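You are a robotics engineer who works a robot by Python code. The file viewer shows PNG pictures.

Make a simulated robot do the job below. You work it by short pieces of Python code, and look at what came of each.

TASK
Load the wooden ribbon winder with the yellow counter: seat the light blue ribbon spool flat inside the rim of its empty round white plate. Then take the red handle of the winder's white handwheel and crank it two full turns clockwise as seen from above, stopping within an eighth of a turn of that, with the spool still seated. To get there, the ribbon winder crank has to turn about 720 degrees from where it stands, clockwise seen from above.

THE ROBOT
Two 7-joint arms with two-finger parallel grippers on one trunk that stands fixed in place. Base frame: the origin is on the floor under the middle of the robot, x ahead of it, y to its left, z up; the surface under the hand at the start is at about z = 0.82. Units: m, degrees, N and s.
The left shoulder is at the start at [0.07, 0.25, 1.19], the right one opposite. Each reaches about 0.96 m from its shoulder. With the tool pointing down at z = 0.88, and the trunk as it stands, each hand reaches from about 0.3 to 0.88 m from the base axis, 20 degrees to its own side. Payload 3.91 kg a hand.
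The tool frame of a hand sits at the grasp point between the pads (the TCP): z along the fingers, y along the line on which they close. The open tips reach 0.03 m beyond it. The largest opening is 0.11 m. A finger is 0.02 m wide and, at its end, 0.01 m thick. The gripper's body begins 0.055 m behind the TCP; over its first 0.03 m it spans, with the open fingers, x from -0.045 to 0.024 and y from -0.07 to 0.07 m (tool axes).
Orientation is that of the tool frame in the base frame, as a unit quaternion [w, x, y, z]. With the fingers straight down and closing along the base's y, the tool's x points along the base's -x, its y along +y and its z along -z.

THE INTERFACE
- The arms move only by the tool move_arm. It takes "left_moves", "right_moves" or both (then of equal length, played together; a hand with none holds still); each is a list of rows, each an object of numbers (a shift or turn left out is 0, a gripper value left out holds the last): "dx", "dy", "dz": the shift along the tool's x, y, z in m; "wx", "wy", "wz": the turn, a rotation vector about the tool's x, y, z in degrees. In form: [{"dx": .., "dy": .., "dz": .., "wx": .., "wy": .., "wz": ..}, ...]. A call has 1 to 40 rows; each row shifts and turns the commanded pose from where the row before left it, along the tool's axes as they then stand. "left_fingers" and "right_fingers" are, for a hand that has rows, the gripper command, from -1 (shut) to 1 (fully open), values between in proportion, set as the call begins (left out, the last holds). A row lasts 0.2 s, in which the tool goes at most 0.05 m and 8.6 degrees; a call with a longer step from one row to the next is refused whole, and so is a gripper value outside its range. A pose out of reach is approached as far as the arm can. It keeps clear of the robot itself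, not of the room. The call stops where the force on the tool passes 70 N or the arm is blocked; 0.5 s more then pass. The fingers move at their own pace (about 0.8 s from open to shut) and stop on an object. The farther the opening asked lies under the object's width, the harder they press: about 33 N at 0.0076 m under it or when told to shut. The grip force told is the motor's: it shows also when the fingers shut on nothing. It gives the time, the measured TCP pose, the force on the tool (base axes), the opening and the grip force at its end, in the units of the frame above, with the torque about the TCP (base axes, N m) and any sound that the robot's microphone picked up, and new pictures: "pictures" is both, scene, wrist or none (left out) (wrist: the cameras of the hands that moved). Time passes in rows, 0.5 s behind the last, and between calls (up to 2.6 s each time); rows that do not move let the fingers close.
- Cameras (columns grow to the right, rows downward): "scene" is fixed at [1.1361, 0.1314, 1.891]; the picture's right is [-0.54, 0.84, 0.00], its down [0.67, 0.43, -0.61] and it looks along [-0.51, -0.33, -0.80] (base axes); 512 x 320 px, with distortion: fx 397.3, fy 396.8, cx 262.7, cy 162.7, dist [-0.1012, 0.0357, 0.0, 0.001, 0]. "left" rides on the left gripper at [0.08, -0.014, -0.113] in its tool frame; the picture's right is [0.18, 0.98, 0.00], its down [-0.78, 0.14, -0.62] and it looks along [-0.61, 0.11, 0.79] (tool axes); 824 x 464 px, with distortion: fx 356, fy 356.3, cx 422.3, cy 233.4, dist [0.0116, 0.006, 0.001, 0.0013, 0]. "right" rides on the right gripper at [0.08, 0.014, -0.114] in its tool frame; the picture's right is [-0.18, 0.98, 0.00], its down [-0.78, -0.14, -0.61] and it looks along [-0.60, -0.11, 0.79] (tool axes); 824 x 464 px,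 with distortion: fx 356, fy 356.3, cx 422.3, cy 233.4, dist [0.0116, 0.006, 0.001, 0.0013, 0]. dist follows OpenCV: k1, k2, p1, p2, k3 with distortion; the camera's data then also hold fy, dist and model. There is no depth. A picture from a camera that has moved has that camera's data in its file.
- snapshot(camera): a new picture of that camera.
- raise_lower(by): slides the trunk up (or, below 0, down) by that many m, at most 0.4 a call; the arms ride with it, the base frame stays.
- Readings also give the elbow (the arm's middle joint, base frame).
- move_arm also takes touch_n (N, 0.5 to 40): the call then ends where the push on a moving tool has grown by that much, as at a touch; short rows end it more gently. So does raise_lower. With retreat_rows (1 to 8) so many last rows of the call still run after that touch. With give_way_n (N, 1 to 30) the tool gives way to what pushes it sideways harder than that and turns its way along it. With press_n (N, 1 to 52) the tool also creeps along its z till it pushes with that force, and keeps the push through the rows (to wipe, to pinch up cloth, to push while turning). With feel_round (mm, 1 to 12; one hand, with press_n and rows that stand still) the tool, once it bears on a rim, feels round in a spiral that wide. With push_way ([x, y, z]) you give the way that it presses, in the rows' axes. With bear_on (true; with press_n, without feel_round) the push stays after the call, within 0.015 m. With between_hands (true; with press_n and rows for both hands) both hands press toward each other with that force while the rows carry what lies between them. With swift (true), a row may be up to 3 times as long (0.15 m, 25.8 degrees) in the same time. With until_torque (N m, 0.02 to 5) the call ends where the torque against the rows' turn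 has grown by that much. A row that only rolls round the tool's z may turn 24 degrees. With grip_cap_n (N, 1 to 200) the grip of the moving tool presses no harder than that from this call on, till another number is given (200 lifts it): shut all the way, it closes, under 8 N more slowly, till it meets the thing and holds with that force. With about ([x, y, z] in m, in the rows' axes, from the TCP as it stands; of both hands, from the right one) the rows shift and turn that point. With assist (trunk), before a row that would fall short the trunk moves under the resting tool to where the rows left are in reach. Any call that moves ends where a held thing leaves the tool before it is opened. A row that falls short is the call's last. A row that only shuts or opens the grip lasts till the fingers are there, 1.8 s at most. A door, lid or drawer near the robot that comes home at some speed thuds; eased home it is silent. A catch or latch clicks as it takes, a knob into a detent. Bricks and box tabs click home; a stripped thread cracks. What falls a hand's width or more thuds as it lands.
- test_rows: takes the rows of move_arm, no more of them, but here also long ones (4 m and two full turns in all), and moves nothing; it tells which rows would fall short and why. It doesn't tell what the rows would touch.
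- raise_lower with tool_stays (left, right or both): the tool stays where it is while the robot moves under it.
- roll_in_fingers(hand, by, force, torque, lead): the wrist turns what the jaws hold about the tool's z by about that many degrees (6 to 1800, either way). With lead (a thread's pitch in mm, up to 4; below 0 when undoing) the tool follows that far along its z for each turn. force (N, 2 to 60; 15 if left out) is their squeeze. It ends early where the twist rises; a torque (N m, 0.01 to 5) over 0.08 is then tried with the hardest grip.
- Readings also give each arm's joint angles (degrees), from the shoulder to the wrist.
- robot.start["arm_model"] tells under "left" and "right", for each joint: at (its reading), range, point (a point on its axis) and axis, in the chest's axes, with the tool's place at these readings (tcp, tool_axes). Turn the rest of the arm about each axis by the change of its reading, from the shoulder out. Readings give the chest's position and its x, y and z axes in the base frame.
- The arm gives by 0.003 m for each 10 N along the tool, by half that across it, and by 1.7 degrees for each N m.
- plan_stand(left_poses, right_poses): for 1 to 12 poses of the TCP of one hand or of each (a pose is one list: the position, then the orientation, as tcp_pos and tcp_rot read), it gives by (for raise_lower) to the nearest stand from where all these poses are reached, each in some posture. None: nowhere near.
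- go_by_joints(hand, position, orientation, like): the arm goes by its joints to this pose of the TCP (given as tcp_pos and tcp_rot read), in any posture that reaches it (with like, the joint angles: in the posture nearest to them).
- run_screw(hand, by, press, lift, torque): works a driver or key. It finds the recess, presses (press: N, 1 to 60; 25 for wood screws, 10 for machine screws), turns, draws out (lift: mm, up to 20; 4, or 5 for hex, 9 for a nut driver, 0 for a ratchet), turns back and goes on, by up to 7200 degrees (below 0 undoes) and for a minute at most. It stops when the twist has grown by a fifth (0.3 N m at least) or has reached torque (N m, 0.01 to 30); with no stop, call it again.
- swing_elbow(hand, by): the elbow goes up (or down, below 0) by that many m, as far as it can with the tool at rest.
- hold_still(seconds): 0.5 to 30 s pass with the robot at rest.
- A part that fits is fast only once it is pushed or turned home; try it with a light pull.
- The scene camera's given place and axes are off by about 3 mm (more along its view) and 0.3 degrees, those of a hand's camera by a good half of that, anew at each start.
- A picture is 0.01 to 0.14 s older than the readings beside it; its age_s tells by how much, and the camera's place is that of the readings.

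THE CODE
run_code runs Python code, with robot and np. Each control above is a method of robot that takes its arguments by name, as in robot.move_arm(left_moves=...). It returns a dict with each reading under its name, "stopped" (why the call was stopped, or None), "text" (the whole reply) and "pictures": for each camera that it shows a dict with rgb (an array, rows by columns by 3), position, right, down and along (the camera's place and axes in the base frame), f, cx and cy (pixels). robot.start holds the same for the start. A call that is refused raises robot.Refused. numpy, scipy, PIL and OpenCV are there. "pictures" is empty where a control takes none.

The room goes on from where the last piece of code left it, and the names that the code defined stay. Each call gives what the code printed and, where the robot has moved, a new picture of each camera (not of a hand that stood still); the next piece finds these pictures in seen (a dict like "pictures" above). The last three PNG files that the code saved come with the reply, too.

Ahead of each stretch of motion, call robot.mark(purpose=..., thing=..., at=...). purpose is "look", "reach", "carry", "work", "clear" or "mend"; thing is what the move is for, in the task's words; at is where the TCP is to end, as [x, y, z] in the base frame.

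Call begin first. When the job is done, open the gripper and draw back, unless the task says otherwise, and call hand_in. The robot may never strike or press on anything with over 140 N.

Request:
begin()

```text
The code runs in /workdir/runs/start0.
clock: 0.0
left_tcp_pos: [0.577, -0.0165, 1.1144]
left_tcp_rot: [-0.001, 0.0, 1.0, 0.001]
left_force: [-1.0, 0.8, 0.6]
left_ft_torque: [-0.03, 0.02, -0.01]
left_gripper_width: 0.1098
left_gripper_force: 0.0
left_joint angles: [94.6, 14.1, -78.9, 88.3, -85.9, 102.3, -105.0]
left_elbow: [0.461, 0.3302, 1.2228]
right_tcp_pos: [0.3549, -0.4608, 1.1036]
right_tcp_rot: [0.0, 0.0, 1.0, 0.0]
right_force: [-0.4, 0.9, 0.7]
right_ft_torque: [0.0, -0.02, 0.04]
right_gripper_width: 0.11
right_gripper_force: 0.0
right_joint angles: [19.4, 122.0, -19.6, 129.4, 115.5, -73.5, 24.8]
right_elbow: [0.0193, -0.5914, 1.3897]
trunk travel left (down, up): [-0.625, 0.315]
chest position: [0.004, -0.0016, 1.1908]
chest axes: [[1.0, 0.0, -0.0031], [0.0, 1.0, 0.0016], [0.0031, -0.0016, 1.0]]
at 0 s; pictures: scene, right, left
```

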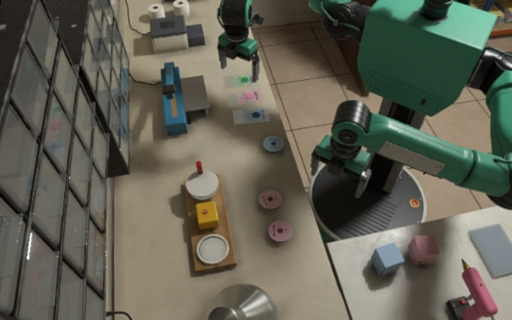

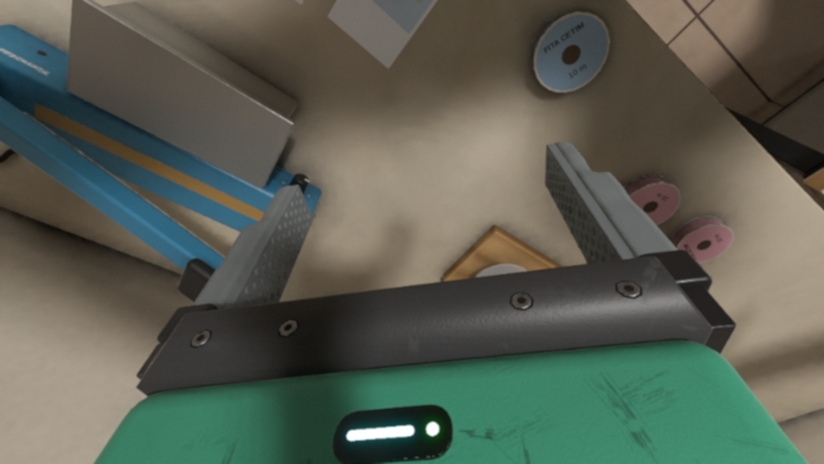

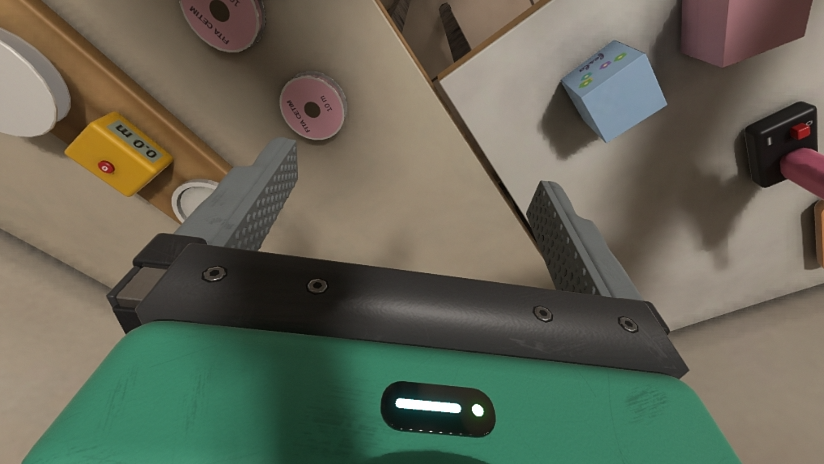

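```python
import cv2, json
from PIL import Image
from scipy.spatial.transform import Rotation as R
S=robot.start
print(S.keys())
P0=S['pictures']
for k,v in P0.items():
    print(k,{a:(b if a!='rgb' else b.shape) for a,b in v.items()})
print(S['arm_model'])
def crop(p,x0,y0,x1,y1,s,name):
    im=p['rgb'][y0:y1,x0:x1]
    im=cv2.resize(im,None,fx=s,fy=s,interpolation=cv2.INTER_CUBIC)
    Image.fromarray(im).save(name)
crop(P0['scene'],160,120,320,290,6,'a.png')
crop(P0['right'],420,0,760,300,3,'b.png')
crop(P0['left'],0,0,380,260,3,'c.png')
```

```text
dict_keys(['stopped', 'text', 'clock', 'left_tcp_pos', 'left_tcp_rot', 'left_force', 'left_ft_torque', 'left_gripper_width', 'left_gripper_force', 'left_joint angles', 'left_elbow', 'right_tcp_pos', 'right_tcp_rot', 'right_force', 'right_ft_torque', 'right_gripper_width', 'right_gripper_force', 'right_joint angles', 'right_elbow', 'trunk travel left (down, up)', 'chest position', 'chest axes', 'pictures', 'arm_model'])
scene {'position': array([1.1361, 0.1314, 1.891 ]), 'right': array([-0.5414,  0.8408,  0.    ]), 'down': array([ 0.6687,  0.4306, -0.6061]), 'along': array([-0.5096, -0.3281, -0.7954]), 'f': 397.3, 'cx': 262.7, 'cy': 162.7, 'fy': 396.8, 'dist': array([-0.1012,  0.0357,  0.    ,  0.001 ,  0.    ]), 'model': 'radial', 'age_s': 0.106, 'rgb': (320, 512, 3)}
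right {'position': array([ 0.2756, -0.4465,  1.2167]), 'right': array([1.797e-01, 9.837e-01, 2.000e-04]), 'down': array([ 0.7763, -0.142 ,  0.6141]), 'along': array([ 0.6042, -0.1102, -0.7892]), 'f': 356.0, 'cx': 422.3, 'cy': 233.4, 'fy': 356.3, 'dist': array([0.0116, 0.006 , 0.001 , 0.0013, 0.    ]), 'model': 'radial', 'age_s': 0.045, 'rgb': (464, 824, 3)}
left {'position': array([ 0.4973, -0.0295,  1.2274]), 'right': array([-1.775e-01,  9.841e-01,  5.000e-04]), 'down': array([0.7756, 0.1396, 0.6156]), 'along': array([ 0.6057,  0.1096, -0.7881]), 'f': 356.0, 'cx': 422.3, 'cy': 233.4, 'fy': 356.3, 'dist': array([0.0116, 0.006 , 0.001 , 0.0013, 0.    ]), 'model': 'radial', 'age_s': 0.04, 'rgb': (464, 824, 3)}
{'left': {'at': [94.59, 14.14, -78.85, 88.26, -85.93, 102.3, -105.02], 'range': [[-66.0, 170.0], [-23.0, 147.0], [-147.0, 147.0], [2.0, 144.0], [-164.0, 164.0], [-115.0, 115.0], [-172.0, 172.0]], 'point': [[0.0664, 0.1763, 0.0003], [0.0664, 0.2519, 0.0001], [0.1823, 0.2812, 0.0098], [0.4573, 0.3307, 0.0365], [0.5064, 0.2244, 0.0636], [0.5698, -0.0129, 0.1181], [0.5701, -0.013, 0.0631]], 'axis': [[0.0, -1.0, 0.0016], [-0.0832, 0.0016, 0.9965], [-0.9663, -0.2445, -0.0802], [0.1287, -0.189, -0.9735], [-0.252, 0.9432, -0.2165], [0.9658, 0.2591, 0.0044], [-0.0051, 0.0022, 1.0]], 'slides': [False, False, False, False, False, False, False], 'tcp': [0.5708, -0.0133, -0.0719], 'tool_axes': [[-1.0, 0.0, -0.0051], [0.0, 1.0, -0.0022], [0.0051, -0.0022, -1.0]]}, 'right': {'at': [19.4, 121.97, -19.59, 129.43, 115.48, -73.49, 24.8], 'range': [[-66.0, 170.0], [-23.0, 147.0], [-147.0, 147.0], [2.0, 144.0], [-164.0, 164.0], [-115.0, 115.0], [-172.0, 172.0]], 'point': [[0.0664, -0.1725, 0.0008], [0.0664, -0.2481, 0.0009], [0.0451, -0.3498, 0.061], [0.015, -0.5907, 0.202], [0.128, -0.5585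, 0.1771], [0.3474, -0.4576, 0.1065], [0.3477, -0.4577, 0.0515]], 'axis': [[0.0, -1.0, 0.0016], [-0.9422, -0.0005, -0.3351], [-0.1775, -0.8475, 0.5002], [0.048, 0.5002, 0.8646], [0.872, 0.4012, -0.2806], [0.4192, -0.9079, 0.0044], [0.0053, -0.0024, -1.0]], 'slides': [False, False, False, False, False, False, False], 'tcp': [0.3484, -0.458, -0.0835], 'tool_axes': [[-1.0, 0.0003, -0.0053], [0.0003, 1.0, -0.0024], [0.0053, -0.0024, -1.0]]}}
at 0 s; pictures: a.png, b.png, c.png
```

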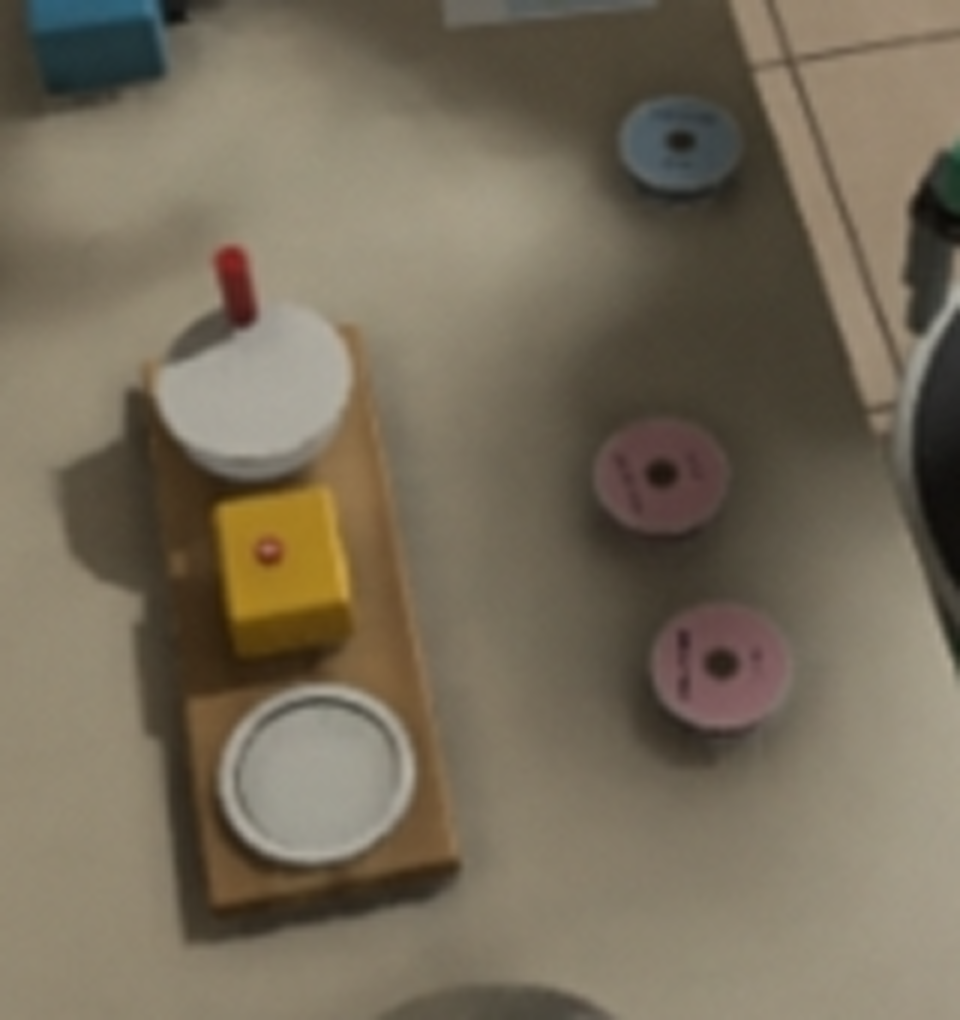

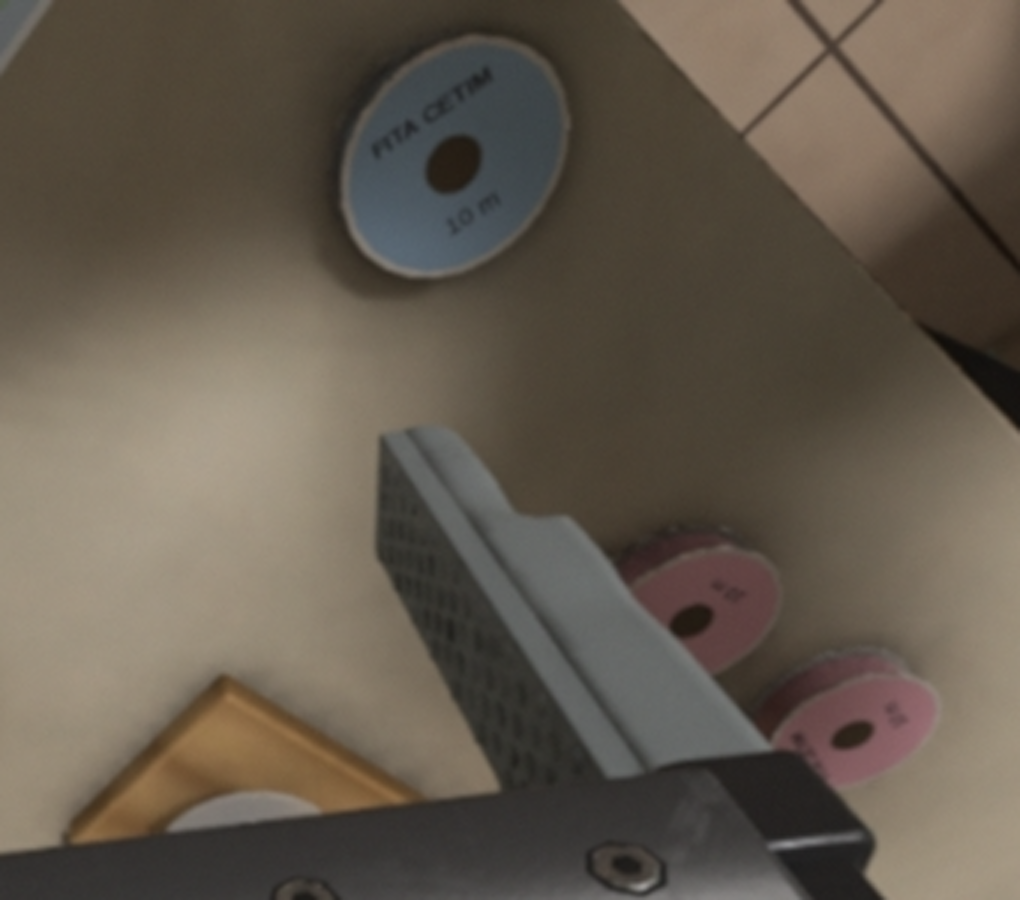

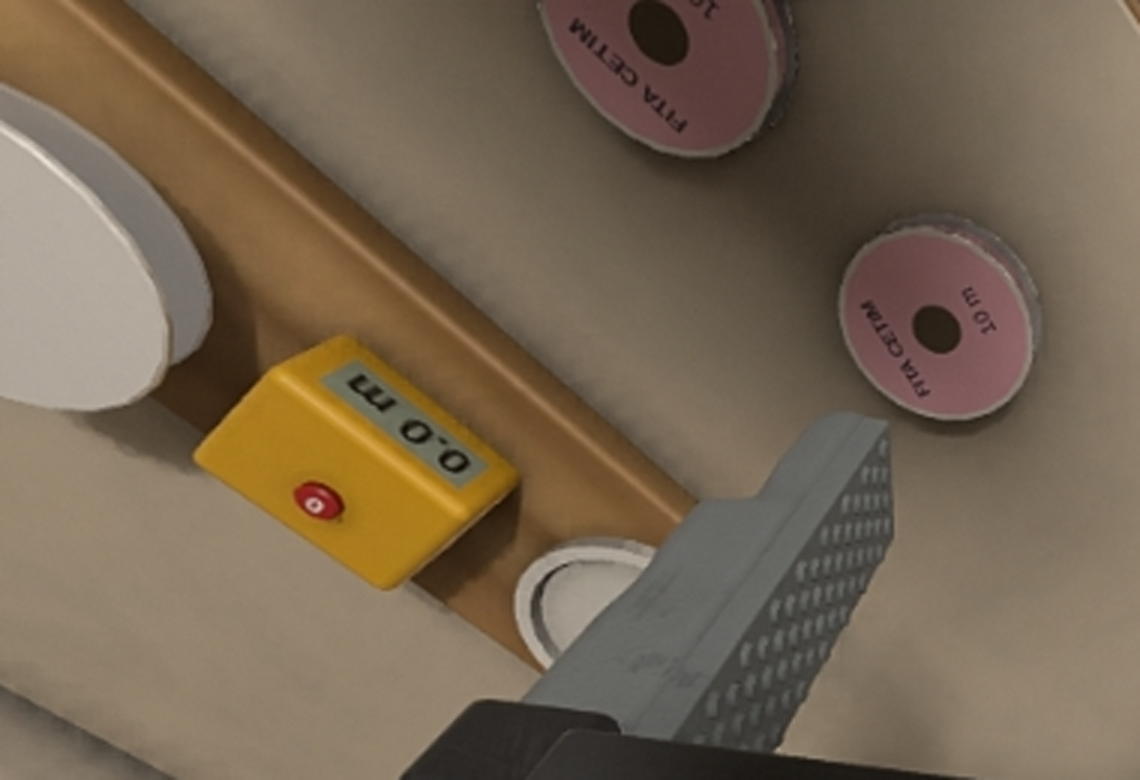

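```python
def Kof(p): return np.array([[p['f'],0,p['cx']],[0,p['fy'],p['cy']],[0,0,1.]])
def Rof(p): return np.array([p['right'],p['down'],p['along']])
def ray(p,u,v):
    n=cv2.undistortPoints(np.array([[[u,v]]],float),Kof(p),np.array(p['dist'],float))[0,0]
    d=Rof(p).T@np.array([n[0],n[1],1.]); return np.array(p['position']),d/np.linalg.norm(d)
def onz(p,u,v,z):
    o,d=ray(p,u,v); return o+d*(z-o[2])/d[2]
def proj(p,X):
    X=np.atleast_2d(np.array(X,float)); c=(X-p['position'])@Rof(p).T
    return cv2.projectPoints(c,np.zeros(3),np.zeros(3),Kof(p),np.array(p['dist'],float))[0][:,0]
def tri(*obs):
    A=np.zeros((3,3));b=np.zeros(3);rs=[ray(*o) for o in obs]
    for o,d in rs:
        M=np.eye(3)-np.outer(d,d);A+=M;b+=M@o
    X=np.linalg.solve(A,b)
    return X,[float(np.linalg.norm(np.cross(X-o,d))) for o,d in rs]
np.set_printoptions(precision=4,suppress=True)
def uc(x0,y0,s): return lambda a,b:(x0+(a+.5)/s-.5,y0+(b+.5)/s-.5)
A=uc(160,120,6);B=uc(420,0,3);C=uc(0,0,3)
sc,ri,le=P0['scene'],P0['right'],P0['left']
print('blue',tri((sc,*A(681,141)),(ri,*B(453,164))))
print('pink1',tri((sc,*A(661,474)),(ri,*B(691,620)),(le,*C(659,33))))
print('pink2',tri((sc,*A(721,664)),(ri,*B(852,734)),(le,*C(936,329))))
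print('button',tri((sc,*A(269,549)),(le,*C(315,503))))
print('board corner',tri((sc,*A(355,326)),(ri,*B(226,682))))
# many scene snapshots averaged
ims=[robot.snapshot(camera='scene') for i in range(8)]
print(ims[0].keys())
```

```text
blue (array([ 0.3739, -0.319 ,  0.8414]), [0.0019362254926039357, 0.0019362254926038928])
pink1 (array([ 0.5714, -0.2079,  0.8402]), [0.002054645321863699, 0.002504248215178486, 0.001552535437499802])
pink2 (array([ 0.6486, -0.1251,  0.8404]), [0.002132457524592221, 0.0029668639660885192, 0.0010925005308120052])
button (array([ 0.7335, -0.3301,  0.8837]), [0.0009263396427608985, 0.000926339642760909])
board corner (array([ 0.5757, -0.4015,  0.8333]), [0.0004765354963751419, 0.0004765354963754195])
dict_keys(['stopped', 'text', 'taken', 'pictures'])
at 0 s; pictures: none, as the robot has not moved
```

```python
def avg(cam,n=6):
    ps=[robot.snapshot(camera=cam)['pictures'][cam] for i in range(n)]
    p=dict(ps[-1]); p['rgb']=np.mean([q['rgb'].astype(float) for q in ps],0).round().astype(np.uint8); return p
sc=avg('scene',8);ri=avg('right');le=avg('left')
crop(sc,178,152,238,212,16,'a.png')
crop(sc,185,222,245,282,16,'b.png')
crop(sc,0,0,512,320,3,'c.png')
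```

```text
at 0 s; pictures: a.png, b.png, c.png
```

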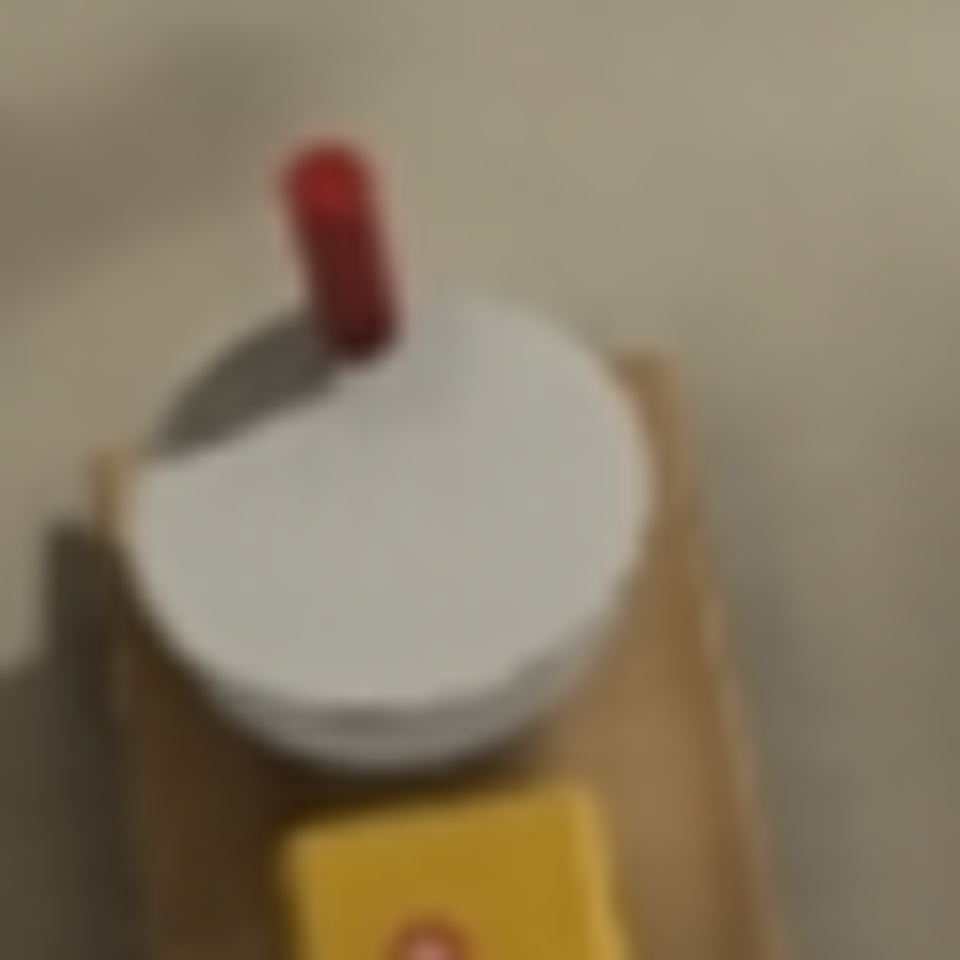

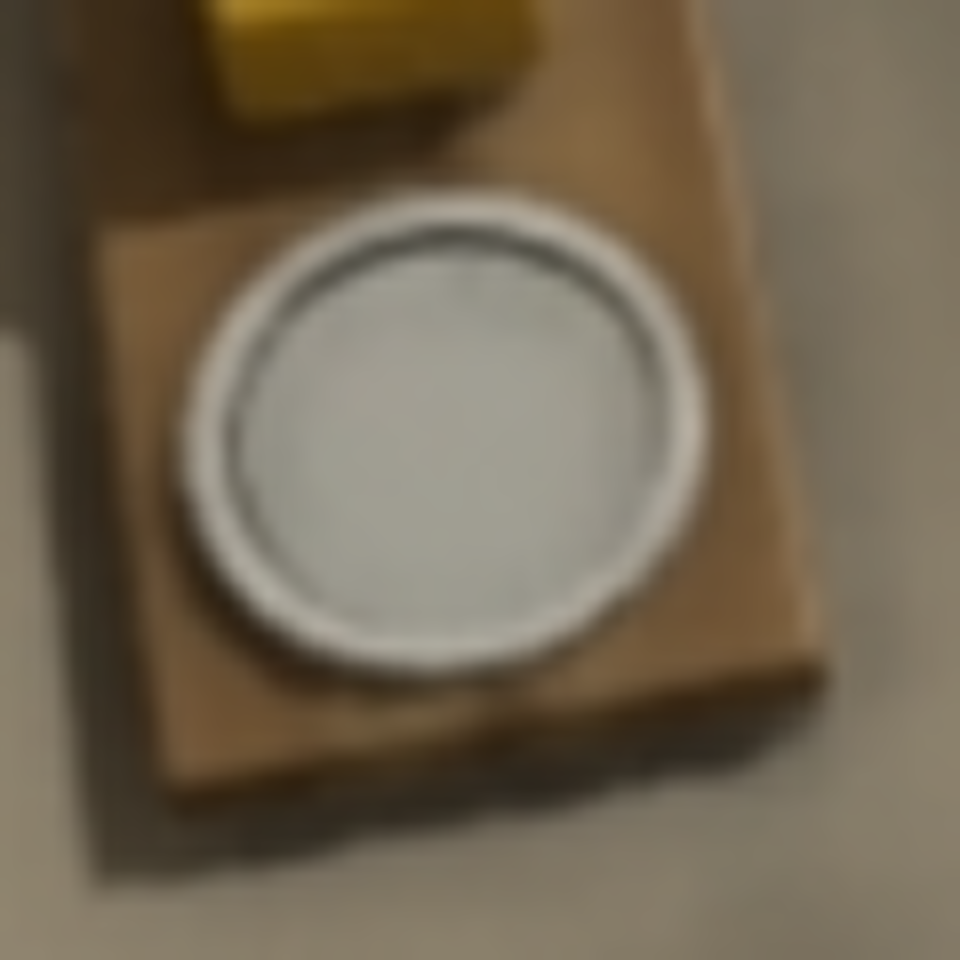

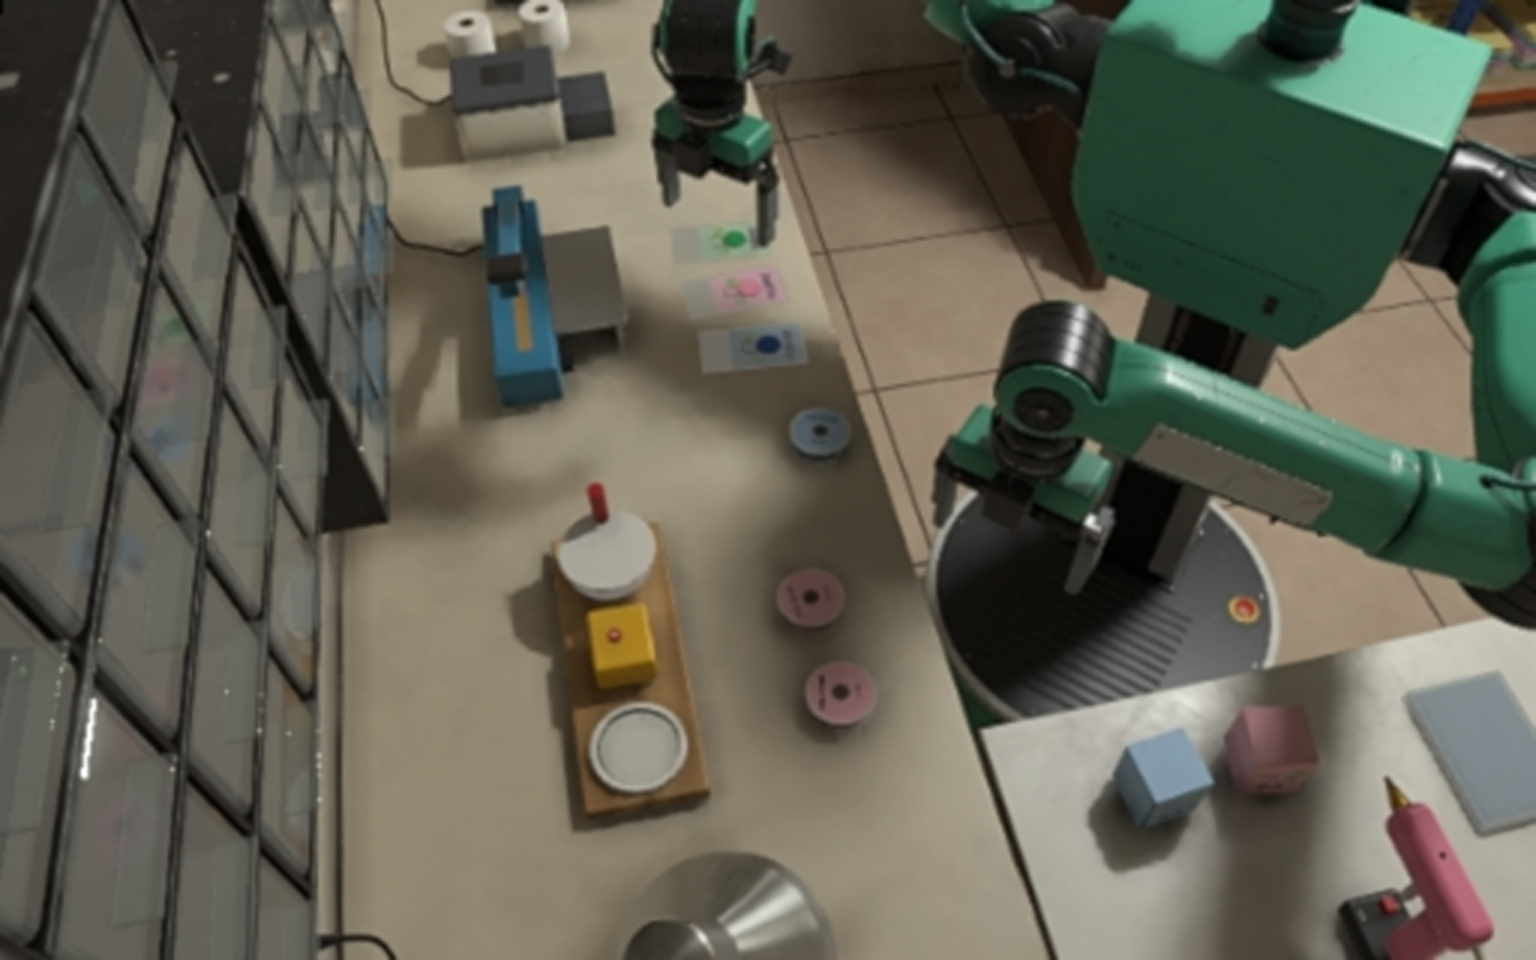

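```python
from scipy.optimize import least_squares
from scipy.ndimage import map_coordinates, gaussian_filter
def fitcirc(obs,x0,zfix=None):
    def res(x):
        z=x[2] if zfix is None else zfix
        return np.array([np.linalg.norm(onz(p,u,v,z)[:2]-x[:2])-x[3] for p,pts in obs for u,v in pts])
    s=least_squares(res,x0); return s.x,np.std(s.fun)
a=uc(178,152,16);b=uc(185,222,16);D=uc(0,0,3)
wheel_s=[a(*q) for q in [(130,520),(170,630),(260,690),(370,705),(480,685),(590,610),(652,490),(610,370),(530,315),(450,297),(230,350),(165,420)]]
wheel_l=[C(*q) for q in [(0,118),(60,168),(120,240),(160,310),(169,355),(150,390),(90,411),(30,405)]]
wheel_r=[B(*q) for q in [(168,829),(200,803),(250,791),(295,797),(320,810)]]
print('wheel',fitcirc([(sc,wheel_s),(le,wheel_l),(ri,wheel_r)],[.65,-.4,.88,.05]))
print('wheel',fitcirc([(sc,wheel_s),(le,wheel_l)],[.65,-.4,.88,.05]))
pl_s=[b(*q) for q in [(184,450),(220,570),(320,652),(430,672),(560,640),(670,540),(708,420),(670,300),(580,220),(460,190),(330,222),(230,315)]]
pl_l=[C(*q) for q in [(545,667),(520,632),(515,600),(530,567),(570,547),(620,550)]]
print('plate',fitcirc([(sc,pl_s),(le,pl_l)],[.78,-.27,.85,.045]))
bl=[B(*q) for q in [(340,195),(365,255),(425,279),(500,250),(550,190),(570,120),(545,60),(480,35),(410,65),(360,125)]]
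print('blue',fitcirc([(ri,bl)],[.37,-.32,.84,.03],.8405))
for n,q,z in [('board',(585,812),.835),('board',(708,790),.835),('board',(553,543),.835),('board',(658,522),.835),('cab',(387,520),.82),('cab',(322,532),.82),('cab2',(315,700),.82),('cab2',(315,900),.82),('sealer',(560,400),.82),('sealer',(500,405),.82)]:
    print(n,onz(sc,*D(*q),z))
for z in [.82,.9,1.0,1.1,1.2,1.3,1.4]:
    print(z,onz(sc,*D(725,853),z),onz(sc,*D(620,950),z),onz(sc,*D(832,950),z))
for z in [.87,.88,.89]: print(onz(sc,*a(357,330),z))
for z in [.91,.92,.93]: print(onz(sc,*a(327,180),z))
```

```text
wheel (array([ 0.6561, -0.4028,  0.8808,  0.0513]), np.float64(0.0035652086718365532))
wheel (array([ 0.6587, -0.397 ,  0.8877,  0.0497]), np.float64(0.0014430324585530442))
plate (array([ 0.8039, -0.2526,  0.8483,  0.0461]), np.float64(0.0009076609023078872))
blue (array([ 0.3756, -0.3204,  1.8125,  0.0347]), np.float64(0.0005232382520334502))
board [ 0.8808 -0.2592  0.835 ]
board [ 0.8    -0.1757  0.835 ]
board [ 0.6595 -0.4792  0.835 ]
board [ 0.5751 -0.4001  0.835 ]
cab [ 0.7307 -0.6659  0.82  ]
cab [ 0.7832 -0.7166  0.82  ]
cab2 [ 0.936  -0.5687  0.82  ]
cab2 [ 1.0824 -0.4191  0.82  ]
sealer [ 0.4858 -0.6155  0.82  ]
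sealer [ 0.5312 -0.6717  0.82  ]
0.82 [ 0.8377 -0.1312  0.82  ] [ 0.9621 -0.1586  0.82  ] [ 0.86   -0.0015  0.82  ]
0.9 [ 0.86   -0.1116  0.9   ] [ 0.9751 -0.1369  0.9   ] [0.8806 0.0084 0.9   ]
1.0 [ 0.8879 -0.0871  1.    ] [ 0.9914 -0.1098  1.    ] [0.9064 0.0208 1.    ]
1.1 [ 0.9157 -0.0626  1.1   ] [ 1.0076 -0.0828  1.1   ] [0.9322 0.0332 1.1   ]
1.2 [ 0.9436 -0.038   1.2   ] [ 1.0239 -0.0557  1.2   ] [0.9579 0.0456 1.2   ]
1.3 [ 0.9714 -0.0135  1.3   ] [ 1.0401 -0.0286  1.3   ] [0.9837 0.058  1.3   ]
1.4 [0.9993 0.011  1.4   ] [ 1.0563 -0.0015  1.4   ] [1.0095 0.0705 1.4   ]
[ 0.6221 -0.4375  0.87  ]
[ 0.6272 -0.4319  0.88  ]
[ 0.6322 -0.4263  0.89  ]
[ 0.617  -0.4426  0.91  ]
[ 0.6223 -0.4367  0.92  ]
[ 0.6276 -0.4309  0.93  ]
at 0 s; pictures: none, as the robot has not moved
```

```python
crop(le,160,170,230,235,14,'a.png')
crop(le,265,60,360,150,10,'b.png')
crop(ri,620,165,745,275,8,'c.png')
```

```text
at 0 s; pictures: a.png, b.png, c.png
```

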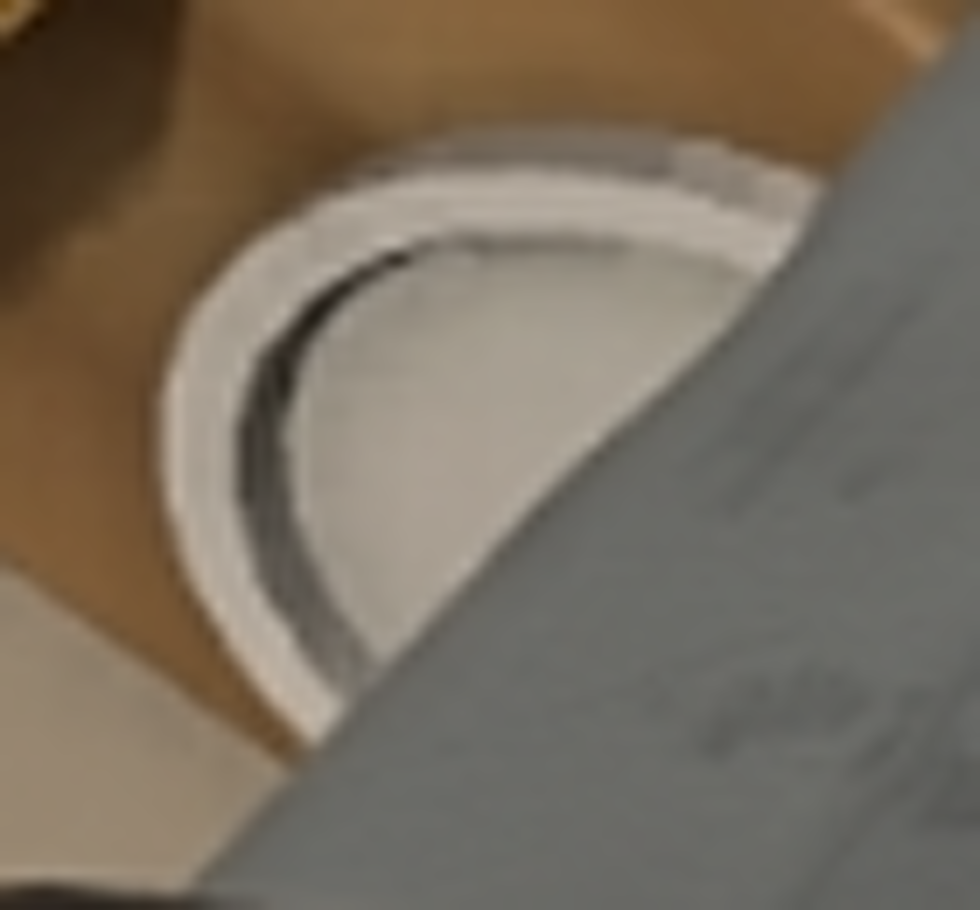

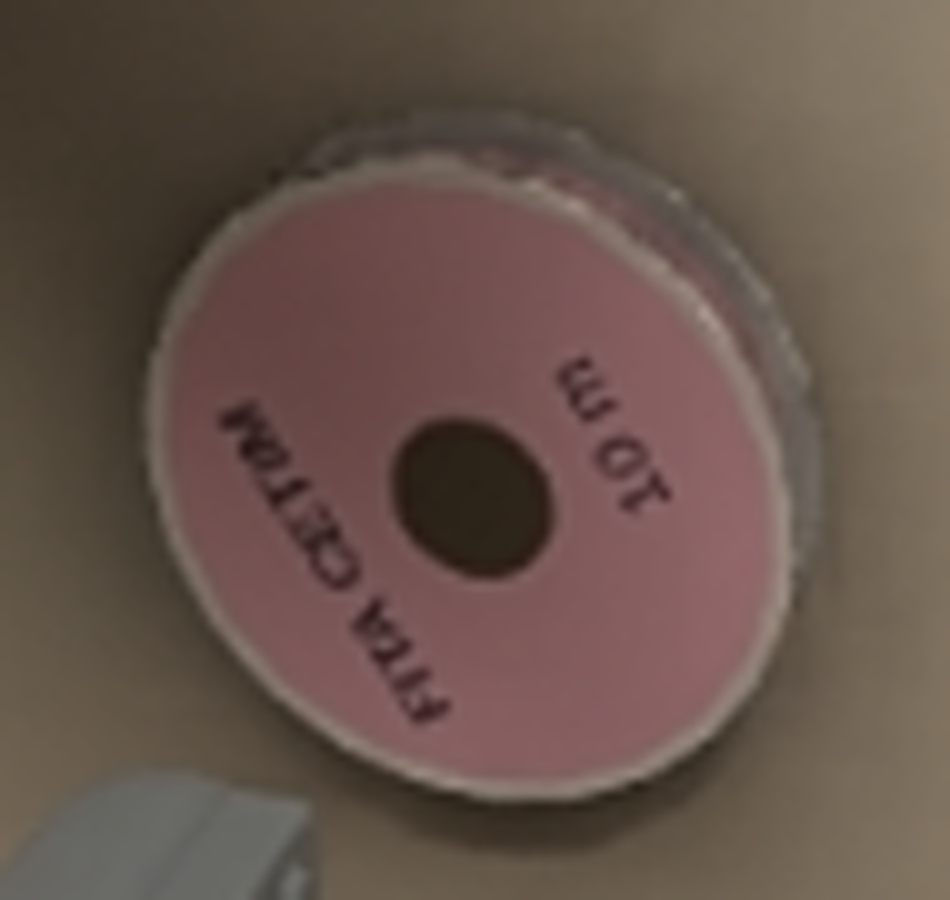

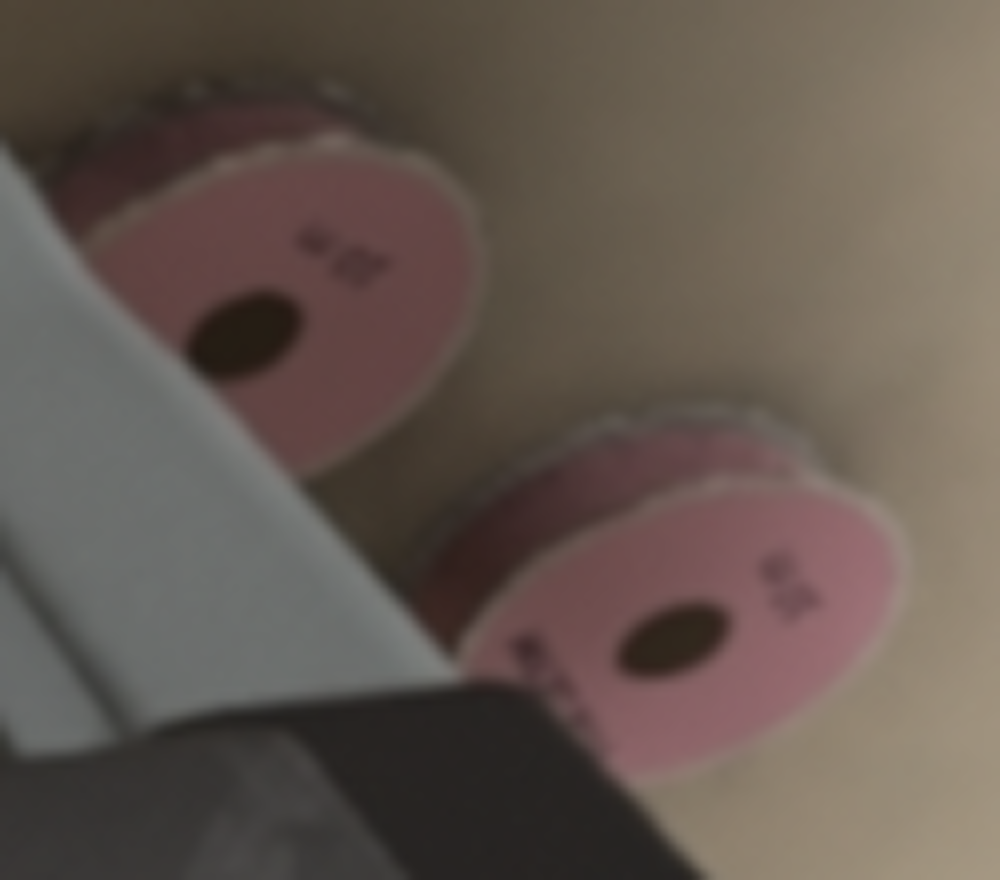

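```python
a=uc(160,170,14);b=uc(265,60,10);c=uc(620,165,8)
def fitz(p,pts,cx,cy,r,z0):
    s=least_squares(lambda z:[np.linalg.norm(onz(p,u,v,z[0])[:2]-[cx,cy])-r for u,v in pts],[z0]);return s.x,np.std(s.fun)
outer=[a(*q) for q in [(310,748),(230,650),(180,550),(160,430),(190,320),(270,235),(400,180),(530,167),(680,188),(800,228)]]
inner=[a(*q) for q in [(340,708),(270,595),(238,490),(243,390),(300,300),(400,245),(520,230),(650,238),(765,272)]]
floor=[a(*q) for q in [(385,660),(325,570),(292,480),(295,390),(335,315)]]
def res(x): return [np.linalg.norm(onz(le,u,v,.848)[:2]-x[:2])-x[2] for u,v in outer]+[np.linalg.norm(onz(le,u,v,.848)[:2]-x[:2])-x[3] for u,v in inner]
x=least_squares(res,[.8,-.25,.046,.04]).x;print(x)
print('floor',fitz(le,floor,x[0],x[1],x[3],.84))
top=[b(*q) for q in [(145,420),(180,290),(260,200),(400,155),(530,180),(660,255),(750,380),(792,540),(750,690),(660,775),(530,803),(370,765),(240,665),(170,540)]]
xx=fitcirc([(le,top)],[.65,-.125,.84,.035],.8405);print(xx)
print(fitz(le,[b(*q) for q in [(350,125),(470,105),(590,130),(700,205),(790,330),(825,460)]],xx[0][0],xx[0][1],xx[0][3],.82))
top=[c(*q) for q in [(455,660),(510,580),(620,508),(760,472),(860,490),(908,560),(870,660),(770,740),(650,783)]]
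xx=fitcirc([(ri,top)],[.65,-.125,.84,.035],.8405);print(xx)
print(fitz(ri,[c(*q) for q in [(420,550),(490,480),(600,422),(700,403),(780,418)]],xx[0][0],xx[0][1],xx[0][3],.82))

RD=R.from_quat([0,1,0,0])
def ori(yaw): return R.from_euler('z',yaw,degrees=True)*RD
def q_of(r): x,y,z,w=r.as_quat(); return [w,x,y,z]
def r_of(q): return R.from_quat([q[1],q[2],q[3],q[0]])
def rows_from(poses):
    out=[]
    for (p0,r0),(p1,r1) in zip(poses[:-1],poses[1:]):
        d=r0.inv().apply(np.array(p1)-np.array(p0)); w=(r0.inv()*r1).as_rotvec(degrees=True)
        out.append(dict(dx=float(d[0]),dy=float(d[1]),dz=float(d[2]),wx=float(w[0]),wy=float(w[1]),wz=float(w[2])))
    return out
cur=(np.array(S['right_tcp_pos']),r_of(S['right_tcp_rot']))
for yaw in [0,20,45]:
    ps=[cur]+[(np.array(p),ori(yaw)) for p in [(.375,-.32,.95),(.375,-.32,.86),(.375,-.32,.93),(.6,-.27,.97),(.804,-.253,.94),(.804,-.253,.88),(.804,-.253,.98),(.628,-.43,.98),(.628,-.43,.93),(.628,-.37,.93),(.688,-.37,.93),(.688,-.43,.93)]]
    print(yaw,robot.test_rows(right_moves=rows_from(ps))['text'])
```

```text
[ 0.804  -0.2521  0.0458  0.0399]
floor (array([0.8397]), np.float64(0.000881238248415422))
(array([ 0.6483, -0.1237,  0.84  ,  0.0345]), np.float64(0.0002950420200357994))
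(array([0.8193]), np.float64(0.00026165303307372517))
(array([ 0.6505, -0.1275,  0.84  ,  0.0349]), np.float64(0.0003977663060628936))
(array([0.8219]), np.float64(0.0006789269172314192))
0 every row is in reach
20 every row is in reach
45 every row is in reach
at 0 s; pictures: scene
```

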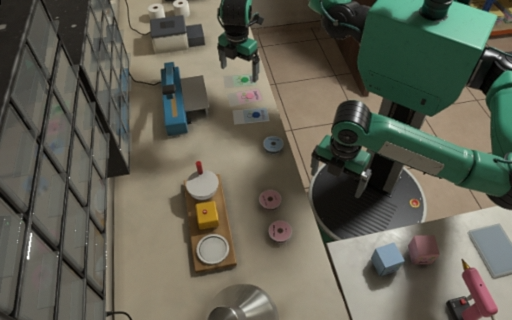

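```python
from scipy.spatial.transform import Slerp
from scipy.interpolate import splprep,splev
last=S
def pose(): return (np.array(last['right_tcp_pos']),r_of(last['right_tcp_rot']))
def bez(pts,n=400):
    from math import comb
    pts=np.array(pts,float);k=len(pts)-1;t=np.linspace(0,1,n)[:,None]
    return sum(comb(k,i)*t**i*(1-t)**(k-i)*pts[i] for i in range(k+1))
def path(ctrl,r1,step=.04,start=None,nmin=2):
    p0,r0=start or pose()
    c=bez([p0]+list(ctrl));s=np.r_[0,np.cumsum(np.linalg.norm(np.diff(c,axis=0),axis=1))]
    ang=np.degrees((r0.inv()*r1).magnitude())
    n=max(nmin,int(np.ceil(1.5*s[-1]/step)),int(np.ceil(1.5*ang/8)))
    t=np.linspace(0,1,n+1);e=np.clip(3*t**2-2*t**3,0,1)
    sl=Slerp([0,1],R.concatenate([r0,r1]))
    return [(np.array([np.interp(x*s[-1],s,c[:,i]) for i in range(3)]),sl(x)) for x in e]
def mv(rows,**k):
    global last
    last=robot.move_arm(right_moves=rows,**k)
    print({a:last[a] for a in last if a.startswith('right') or a in('stopped','clock','chest position')})
    ex=[l for l in last['text'].splitlines() if not l.startswith(('right_','left_','chest','clock','trunk'))]
    if ex: print(ex)
    return last
robot.mark(purpose='reach',thing='light blue ribbon spool',at=[.375,-.320,.8605])
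mv(rows_from(path([(.375,-.320,1.0),(.375,-.320,.90)],ori(0))))
```

```text
{'stopped': None, 'clock': 3.0, 'right_tcp_pos': [0.3742, -0.3196, 0.9001], 'right_tcp_rot': [-0.001, 0.0, 1.0, 0.001], 'right_force': [0.0, 0.0, 0.4], 'right_ft_torque': [0.03, 0.0, 0.02], 'right_gripper_width': 0.11, 'right_gripper_force': 0.0, 'right_joint angles': [-45.7, 128.9, 14.0, 136.5, 81.3, -45.1, 70.8], 'right_elbow': [0.267, -0.5573, 1.3544], "right joints allow a turn about the tool's z of": [100.0, -240.0], 'chest position': [0.0046, -0.0017, 1.1907]}
["right joints allow a turn about the tool's z of: [100.0, -240.0]"]
at 3 s; pictures: scene, right
```

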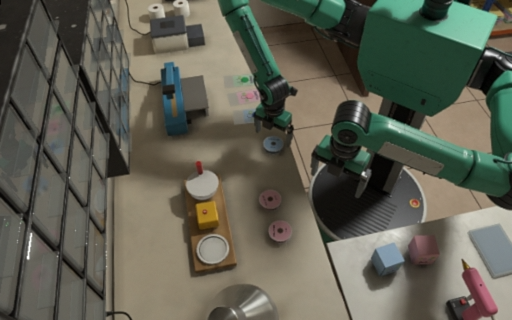

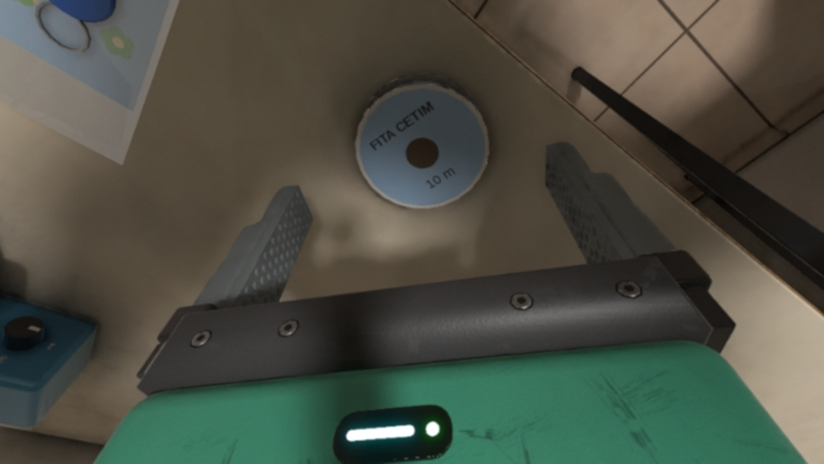

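```python
r1=avg('right',4)
def blob(p,u,v,rad,fn):
    x0,y0=int(u-rad),int(v-rad);im=p['rgb'][y0:y0+2*rad+1,x0:x0+2*rad+1].astype(float)
    m=fn(im).astype(np.uint8);n,l=cv2.connectedComponents(m);ys,xs=np.nonzero(l==l[rad,rad]);return x0+xs.mean(),y0+ys.mean(),len(xs)
dark=lambda im:im[...,2]<(im[...,2].min()+np.median(im[...,2]))/2
h1=blob(r1,422,153,25,dark);h0=blob(ri,571,54,16,dark);print(h0,h1)
print(tri((r1,*h1[:2]),(ri,*h0[:2])),tri((r1,*h1[:2]),(ri,*h0[:2]),(sc,*A(681,141))))
print(onz(r1,*h1[:2],.8405))
print('bag corner',tri((r1,122,164),(ri,389,68)))
p,r=pose()
for sy in(-1,1):
  for sx in (-1,1): print(proj(r1,p+r.apply([.01*sx,.055*sy,.03])))
crop(r1,260,60,620,260,4,'a.png')
```

```text
(np.float64(570.7984790874525), np.float64(54.125475285171106), 263) (np.float64(421.8707124010554), np.float64(152.401055408971), 758)
(array([ 0.3747, -0.3208,  0.8424]), [9.102988231283419e-05, 9.102988231288136e-05]) (array([ 0.3742, -0.3196,  0.8422]), [0.0013352724602656314, 0.001258450795603791, 0.002529383399112005])
[ 0.3757 -0.3209  0.8405]
bag corner (array([ 0.3592, -0.4964,  0.8236]), [0.00035683715367410484, 0.0003568371536741255])
[[317.6472 212.3547]]
[[302.0659 176.8836]]
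[[546.6028 177.0708]]
[[548.2448 135.8051]]
at 3 s; pictures: a.png
```

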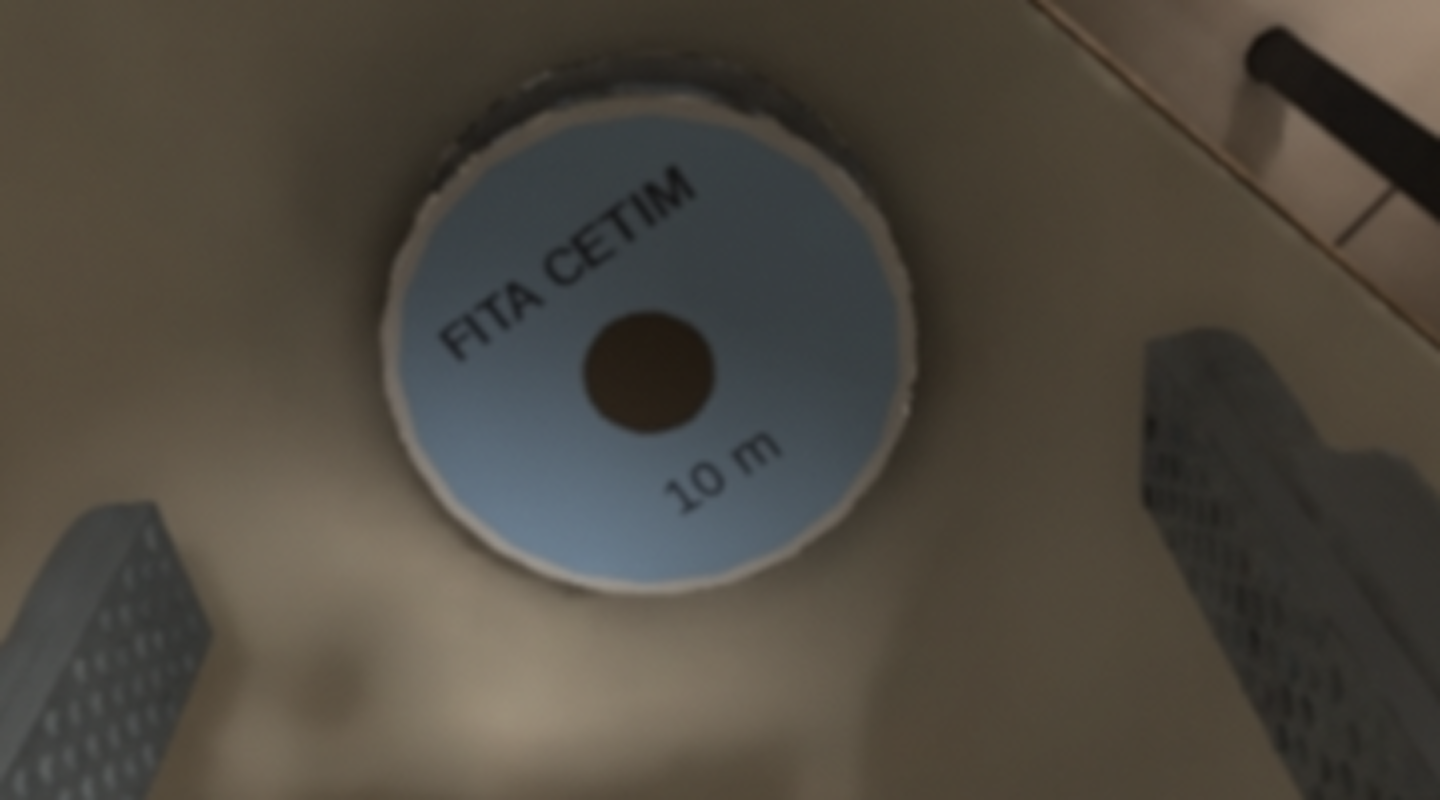

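```python
a=uc(260,60,4)
obs=np.array([a(213,635),a(154,502),a(1143,497),a(1148,341)])
loc=np.array([[-.01,-.055,.03],[.01,-.055,.03],[-.01,.055,.03],[.01,.055,.03]])
s=least_squares(lambda d:(proj(r1,p+r.apply(loc+d))-obs).ravel(),np.zeros(3));print(s.x,s.fun)
top=[a(*q) for q in [(381,340),(415,470),(520,568),(650,596),(800,550),(890,450),(917,330),(870,200),(770,120),(650,94),(520,125),(425,210)]]
xx=fitcirc([(r1,top)],[.375,-.32,.84,.035],.8422);print(xx)
print(fitz(r1,[a(*q) for q in [(460,130),(540,73),(650,50),(760,72),(840,130)]],xx[0][0],xx[0][1],xx[0][3],.82))
```

```text
[-0.0015 -0.0016 -0.0037] [ 0.92    1.4015 -0.3742 -0.6575 -0.3703  0.7994 -0.1015 -1.3338]
(array([ 0.3753, -0.3209,  0.84  ,  0.0348]), np.float64(0.00019365687458333151))
(array([0.8213]), np.float64(0.00025117619496973164))
at 3 s; pictures: none, as the robot has not moved
```

```python
g=(.3747,-.3203,.8595)
robot.mark(purpose='reach',thing='light blue ribbon spool',at=list(g))
mv(rows_from(path([g],ori(0),step=.018)),right_fingers=0.65)
mv([dict(dx=0)],right_fingers=-1,grip_cap_n=20)
```

```text
{'stopped': None, 'clock': 4.2, 'right_tcp_pos': [0.3738, -0.3211, 0.858], 'right_tcp_rot': [-0.001, 0.0, 1.0, -0.002], 'right_force': [0.0, 0.3, 0.3], 'right_ft_torque': [-0.01, -0.02, -0.01], 'right_gripper_width': 0.0911, 'right_gripper_force': 0.0, 'right_joint angles': [-54.5, 130.0, 15.6, 133.9, 73.2, -42.7, 76.4], 'right_elbow': [0.2942, -0.5538, 1.3259], "right joints allow a turn about the tool's z of": [100.0, -250.0], 'chest position': [0.0048, -0.0017, 1.1907]}
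["right joints allow a turn about the tool's z of: [100.0, -250.0]"]
{'stopped': None, 'clock': 5.6, 'right_tcp_pos': [0.3737, -0.3213, 0.8583], 'right_tcp_rot': [0.0, 0.0, 1.0, -0.001], 'right_force': [-0.1, 0.5, -0.7], 'right_mean force': [0.24, 0.1, 0.22], 'right_ft_torque': [0.05, 0.04, -0.03], 'right_gripper_width': 0.0687, 'right_gripper_force': 19.4, 'right_joint angles': [-54.3, 129.9, 15.4, 133.9, 73.2, -42.6, 76.3], 'right_elbow': [0.293, -0.5556, 1.328], "right joints allow a turn about the tool's z of": [100.0, -250.0], 'chest position': [0.0046, -0.0017, 1.1906]}
["right joints allow a turn about the tool's z of: [100.0, -250.0]"]
at 6 s; pictures: scene, right
```

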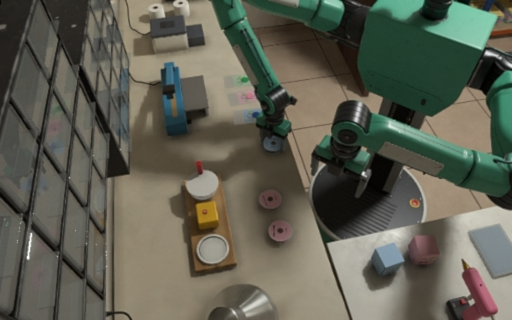

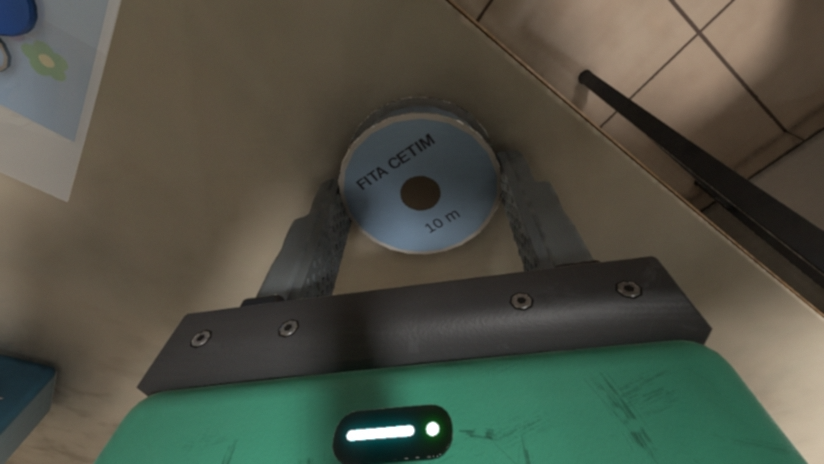

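```python
r2=avg('right',3);pg,rg=pose()
h2=blob(r2,420,192,30,dark);Xs=onz(r2,*h2[:2],.8422);print(h2,Xs,Xs-pg, tri((r2,*h2[:2]),(r1,*h1[:2]),(ri,*h0[:2])))
robot.mark(purpose='carry',thing='light blue ribbon spool',at=[.804,-.253,.879])
ps=path([(.374,-.321,1.0),(.46,-.30,1.0),(.78,-.25,.99),(.804,-.253,.955)],ori(0),step=.048)
print(np.array([p for p,_ in ps]))
rows=rows_from(ps);t=robot.test_rows(right_moves=rows)['text'];print(t)
if 'every row is in reach' in t: mv(rows)
```

```text
(np.float64(420.16299137104505), np.float64(192.42377756471717), 1043) [ 0.3732 -0.3211  0.8422] [-0.0005  0.0002 -0.0161] (array([ 0.3746, -0.3208,  0.8415]), [0.0008867502967256918, 0.0005558932075250078, 0.00039837449031732326])
[[ 0.3737 -0.3213  0.8583]
 [ 0.3738 -0.3213  0.8634]
 [ 0.3745 -0.3211  0.878 ]
 [ 0.3778 -0.3203  0.9005]
 [ 0.3883 -0.318   0.928 ]
 [ 0.4116 -0.3133  0.9537]
 [ 0.4466 -0.3067  0.9711]
 [ 0.4876 -0.2993  0.9808]
 [ 0.5315 -0.2917  0.9856]
 [ 0.5762 -0.2842  0.9872]
 [ 0.6204 -0.2771  0.9865]
 [ 0.6627 -0.2706  0.9843]
 [ 0.7018 -0.2648  0.9807]
 [ 0.7365 -0.2599  0.9762]
 [ 0.7655 -0.2562  0.9709]
 [ 0.7873 -0.2538  0.9648]
 [ 0.8003 -0.2529  0.9585]
 [ 0.804  -0.253   0.955 ]]
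right hand would fall short: row 12, 13, 14, 15, 16, 17 (row 12: joint 1, 2 at its end (1 is at the shoulder); short by 0.026 m and 0.0 degrees; another posture of the arm reaches the last pose; with assist the robot looks for a place from which the rows are in reach)
at 6 s; pictures: scene
```

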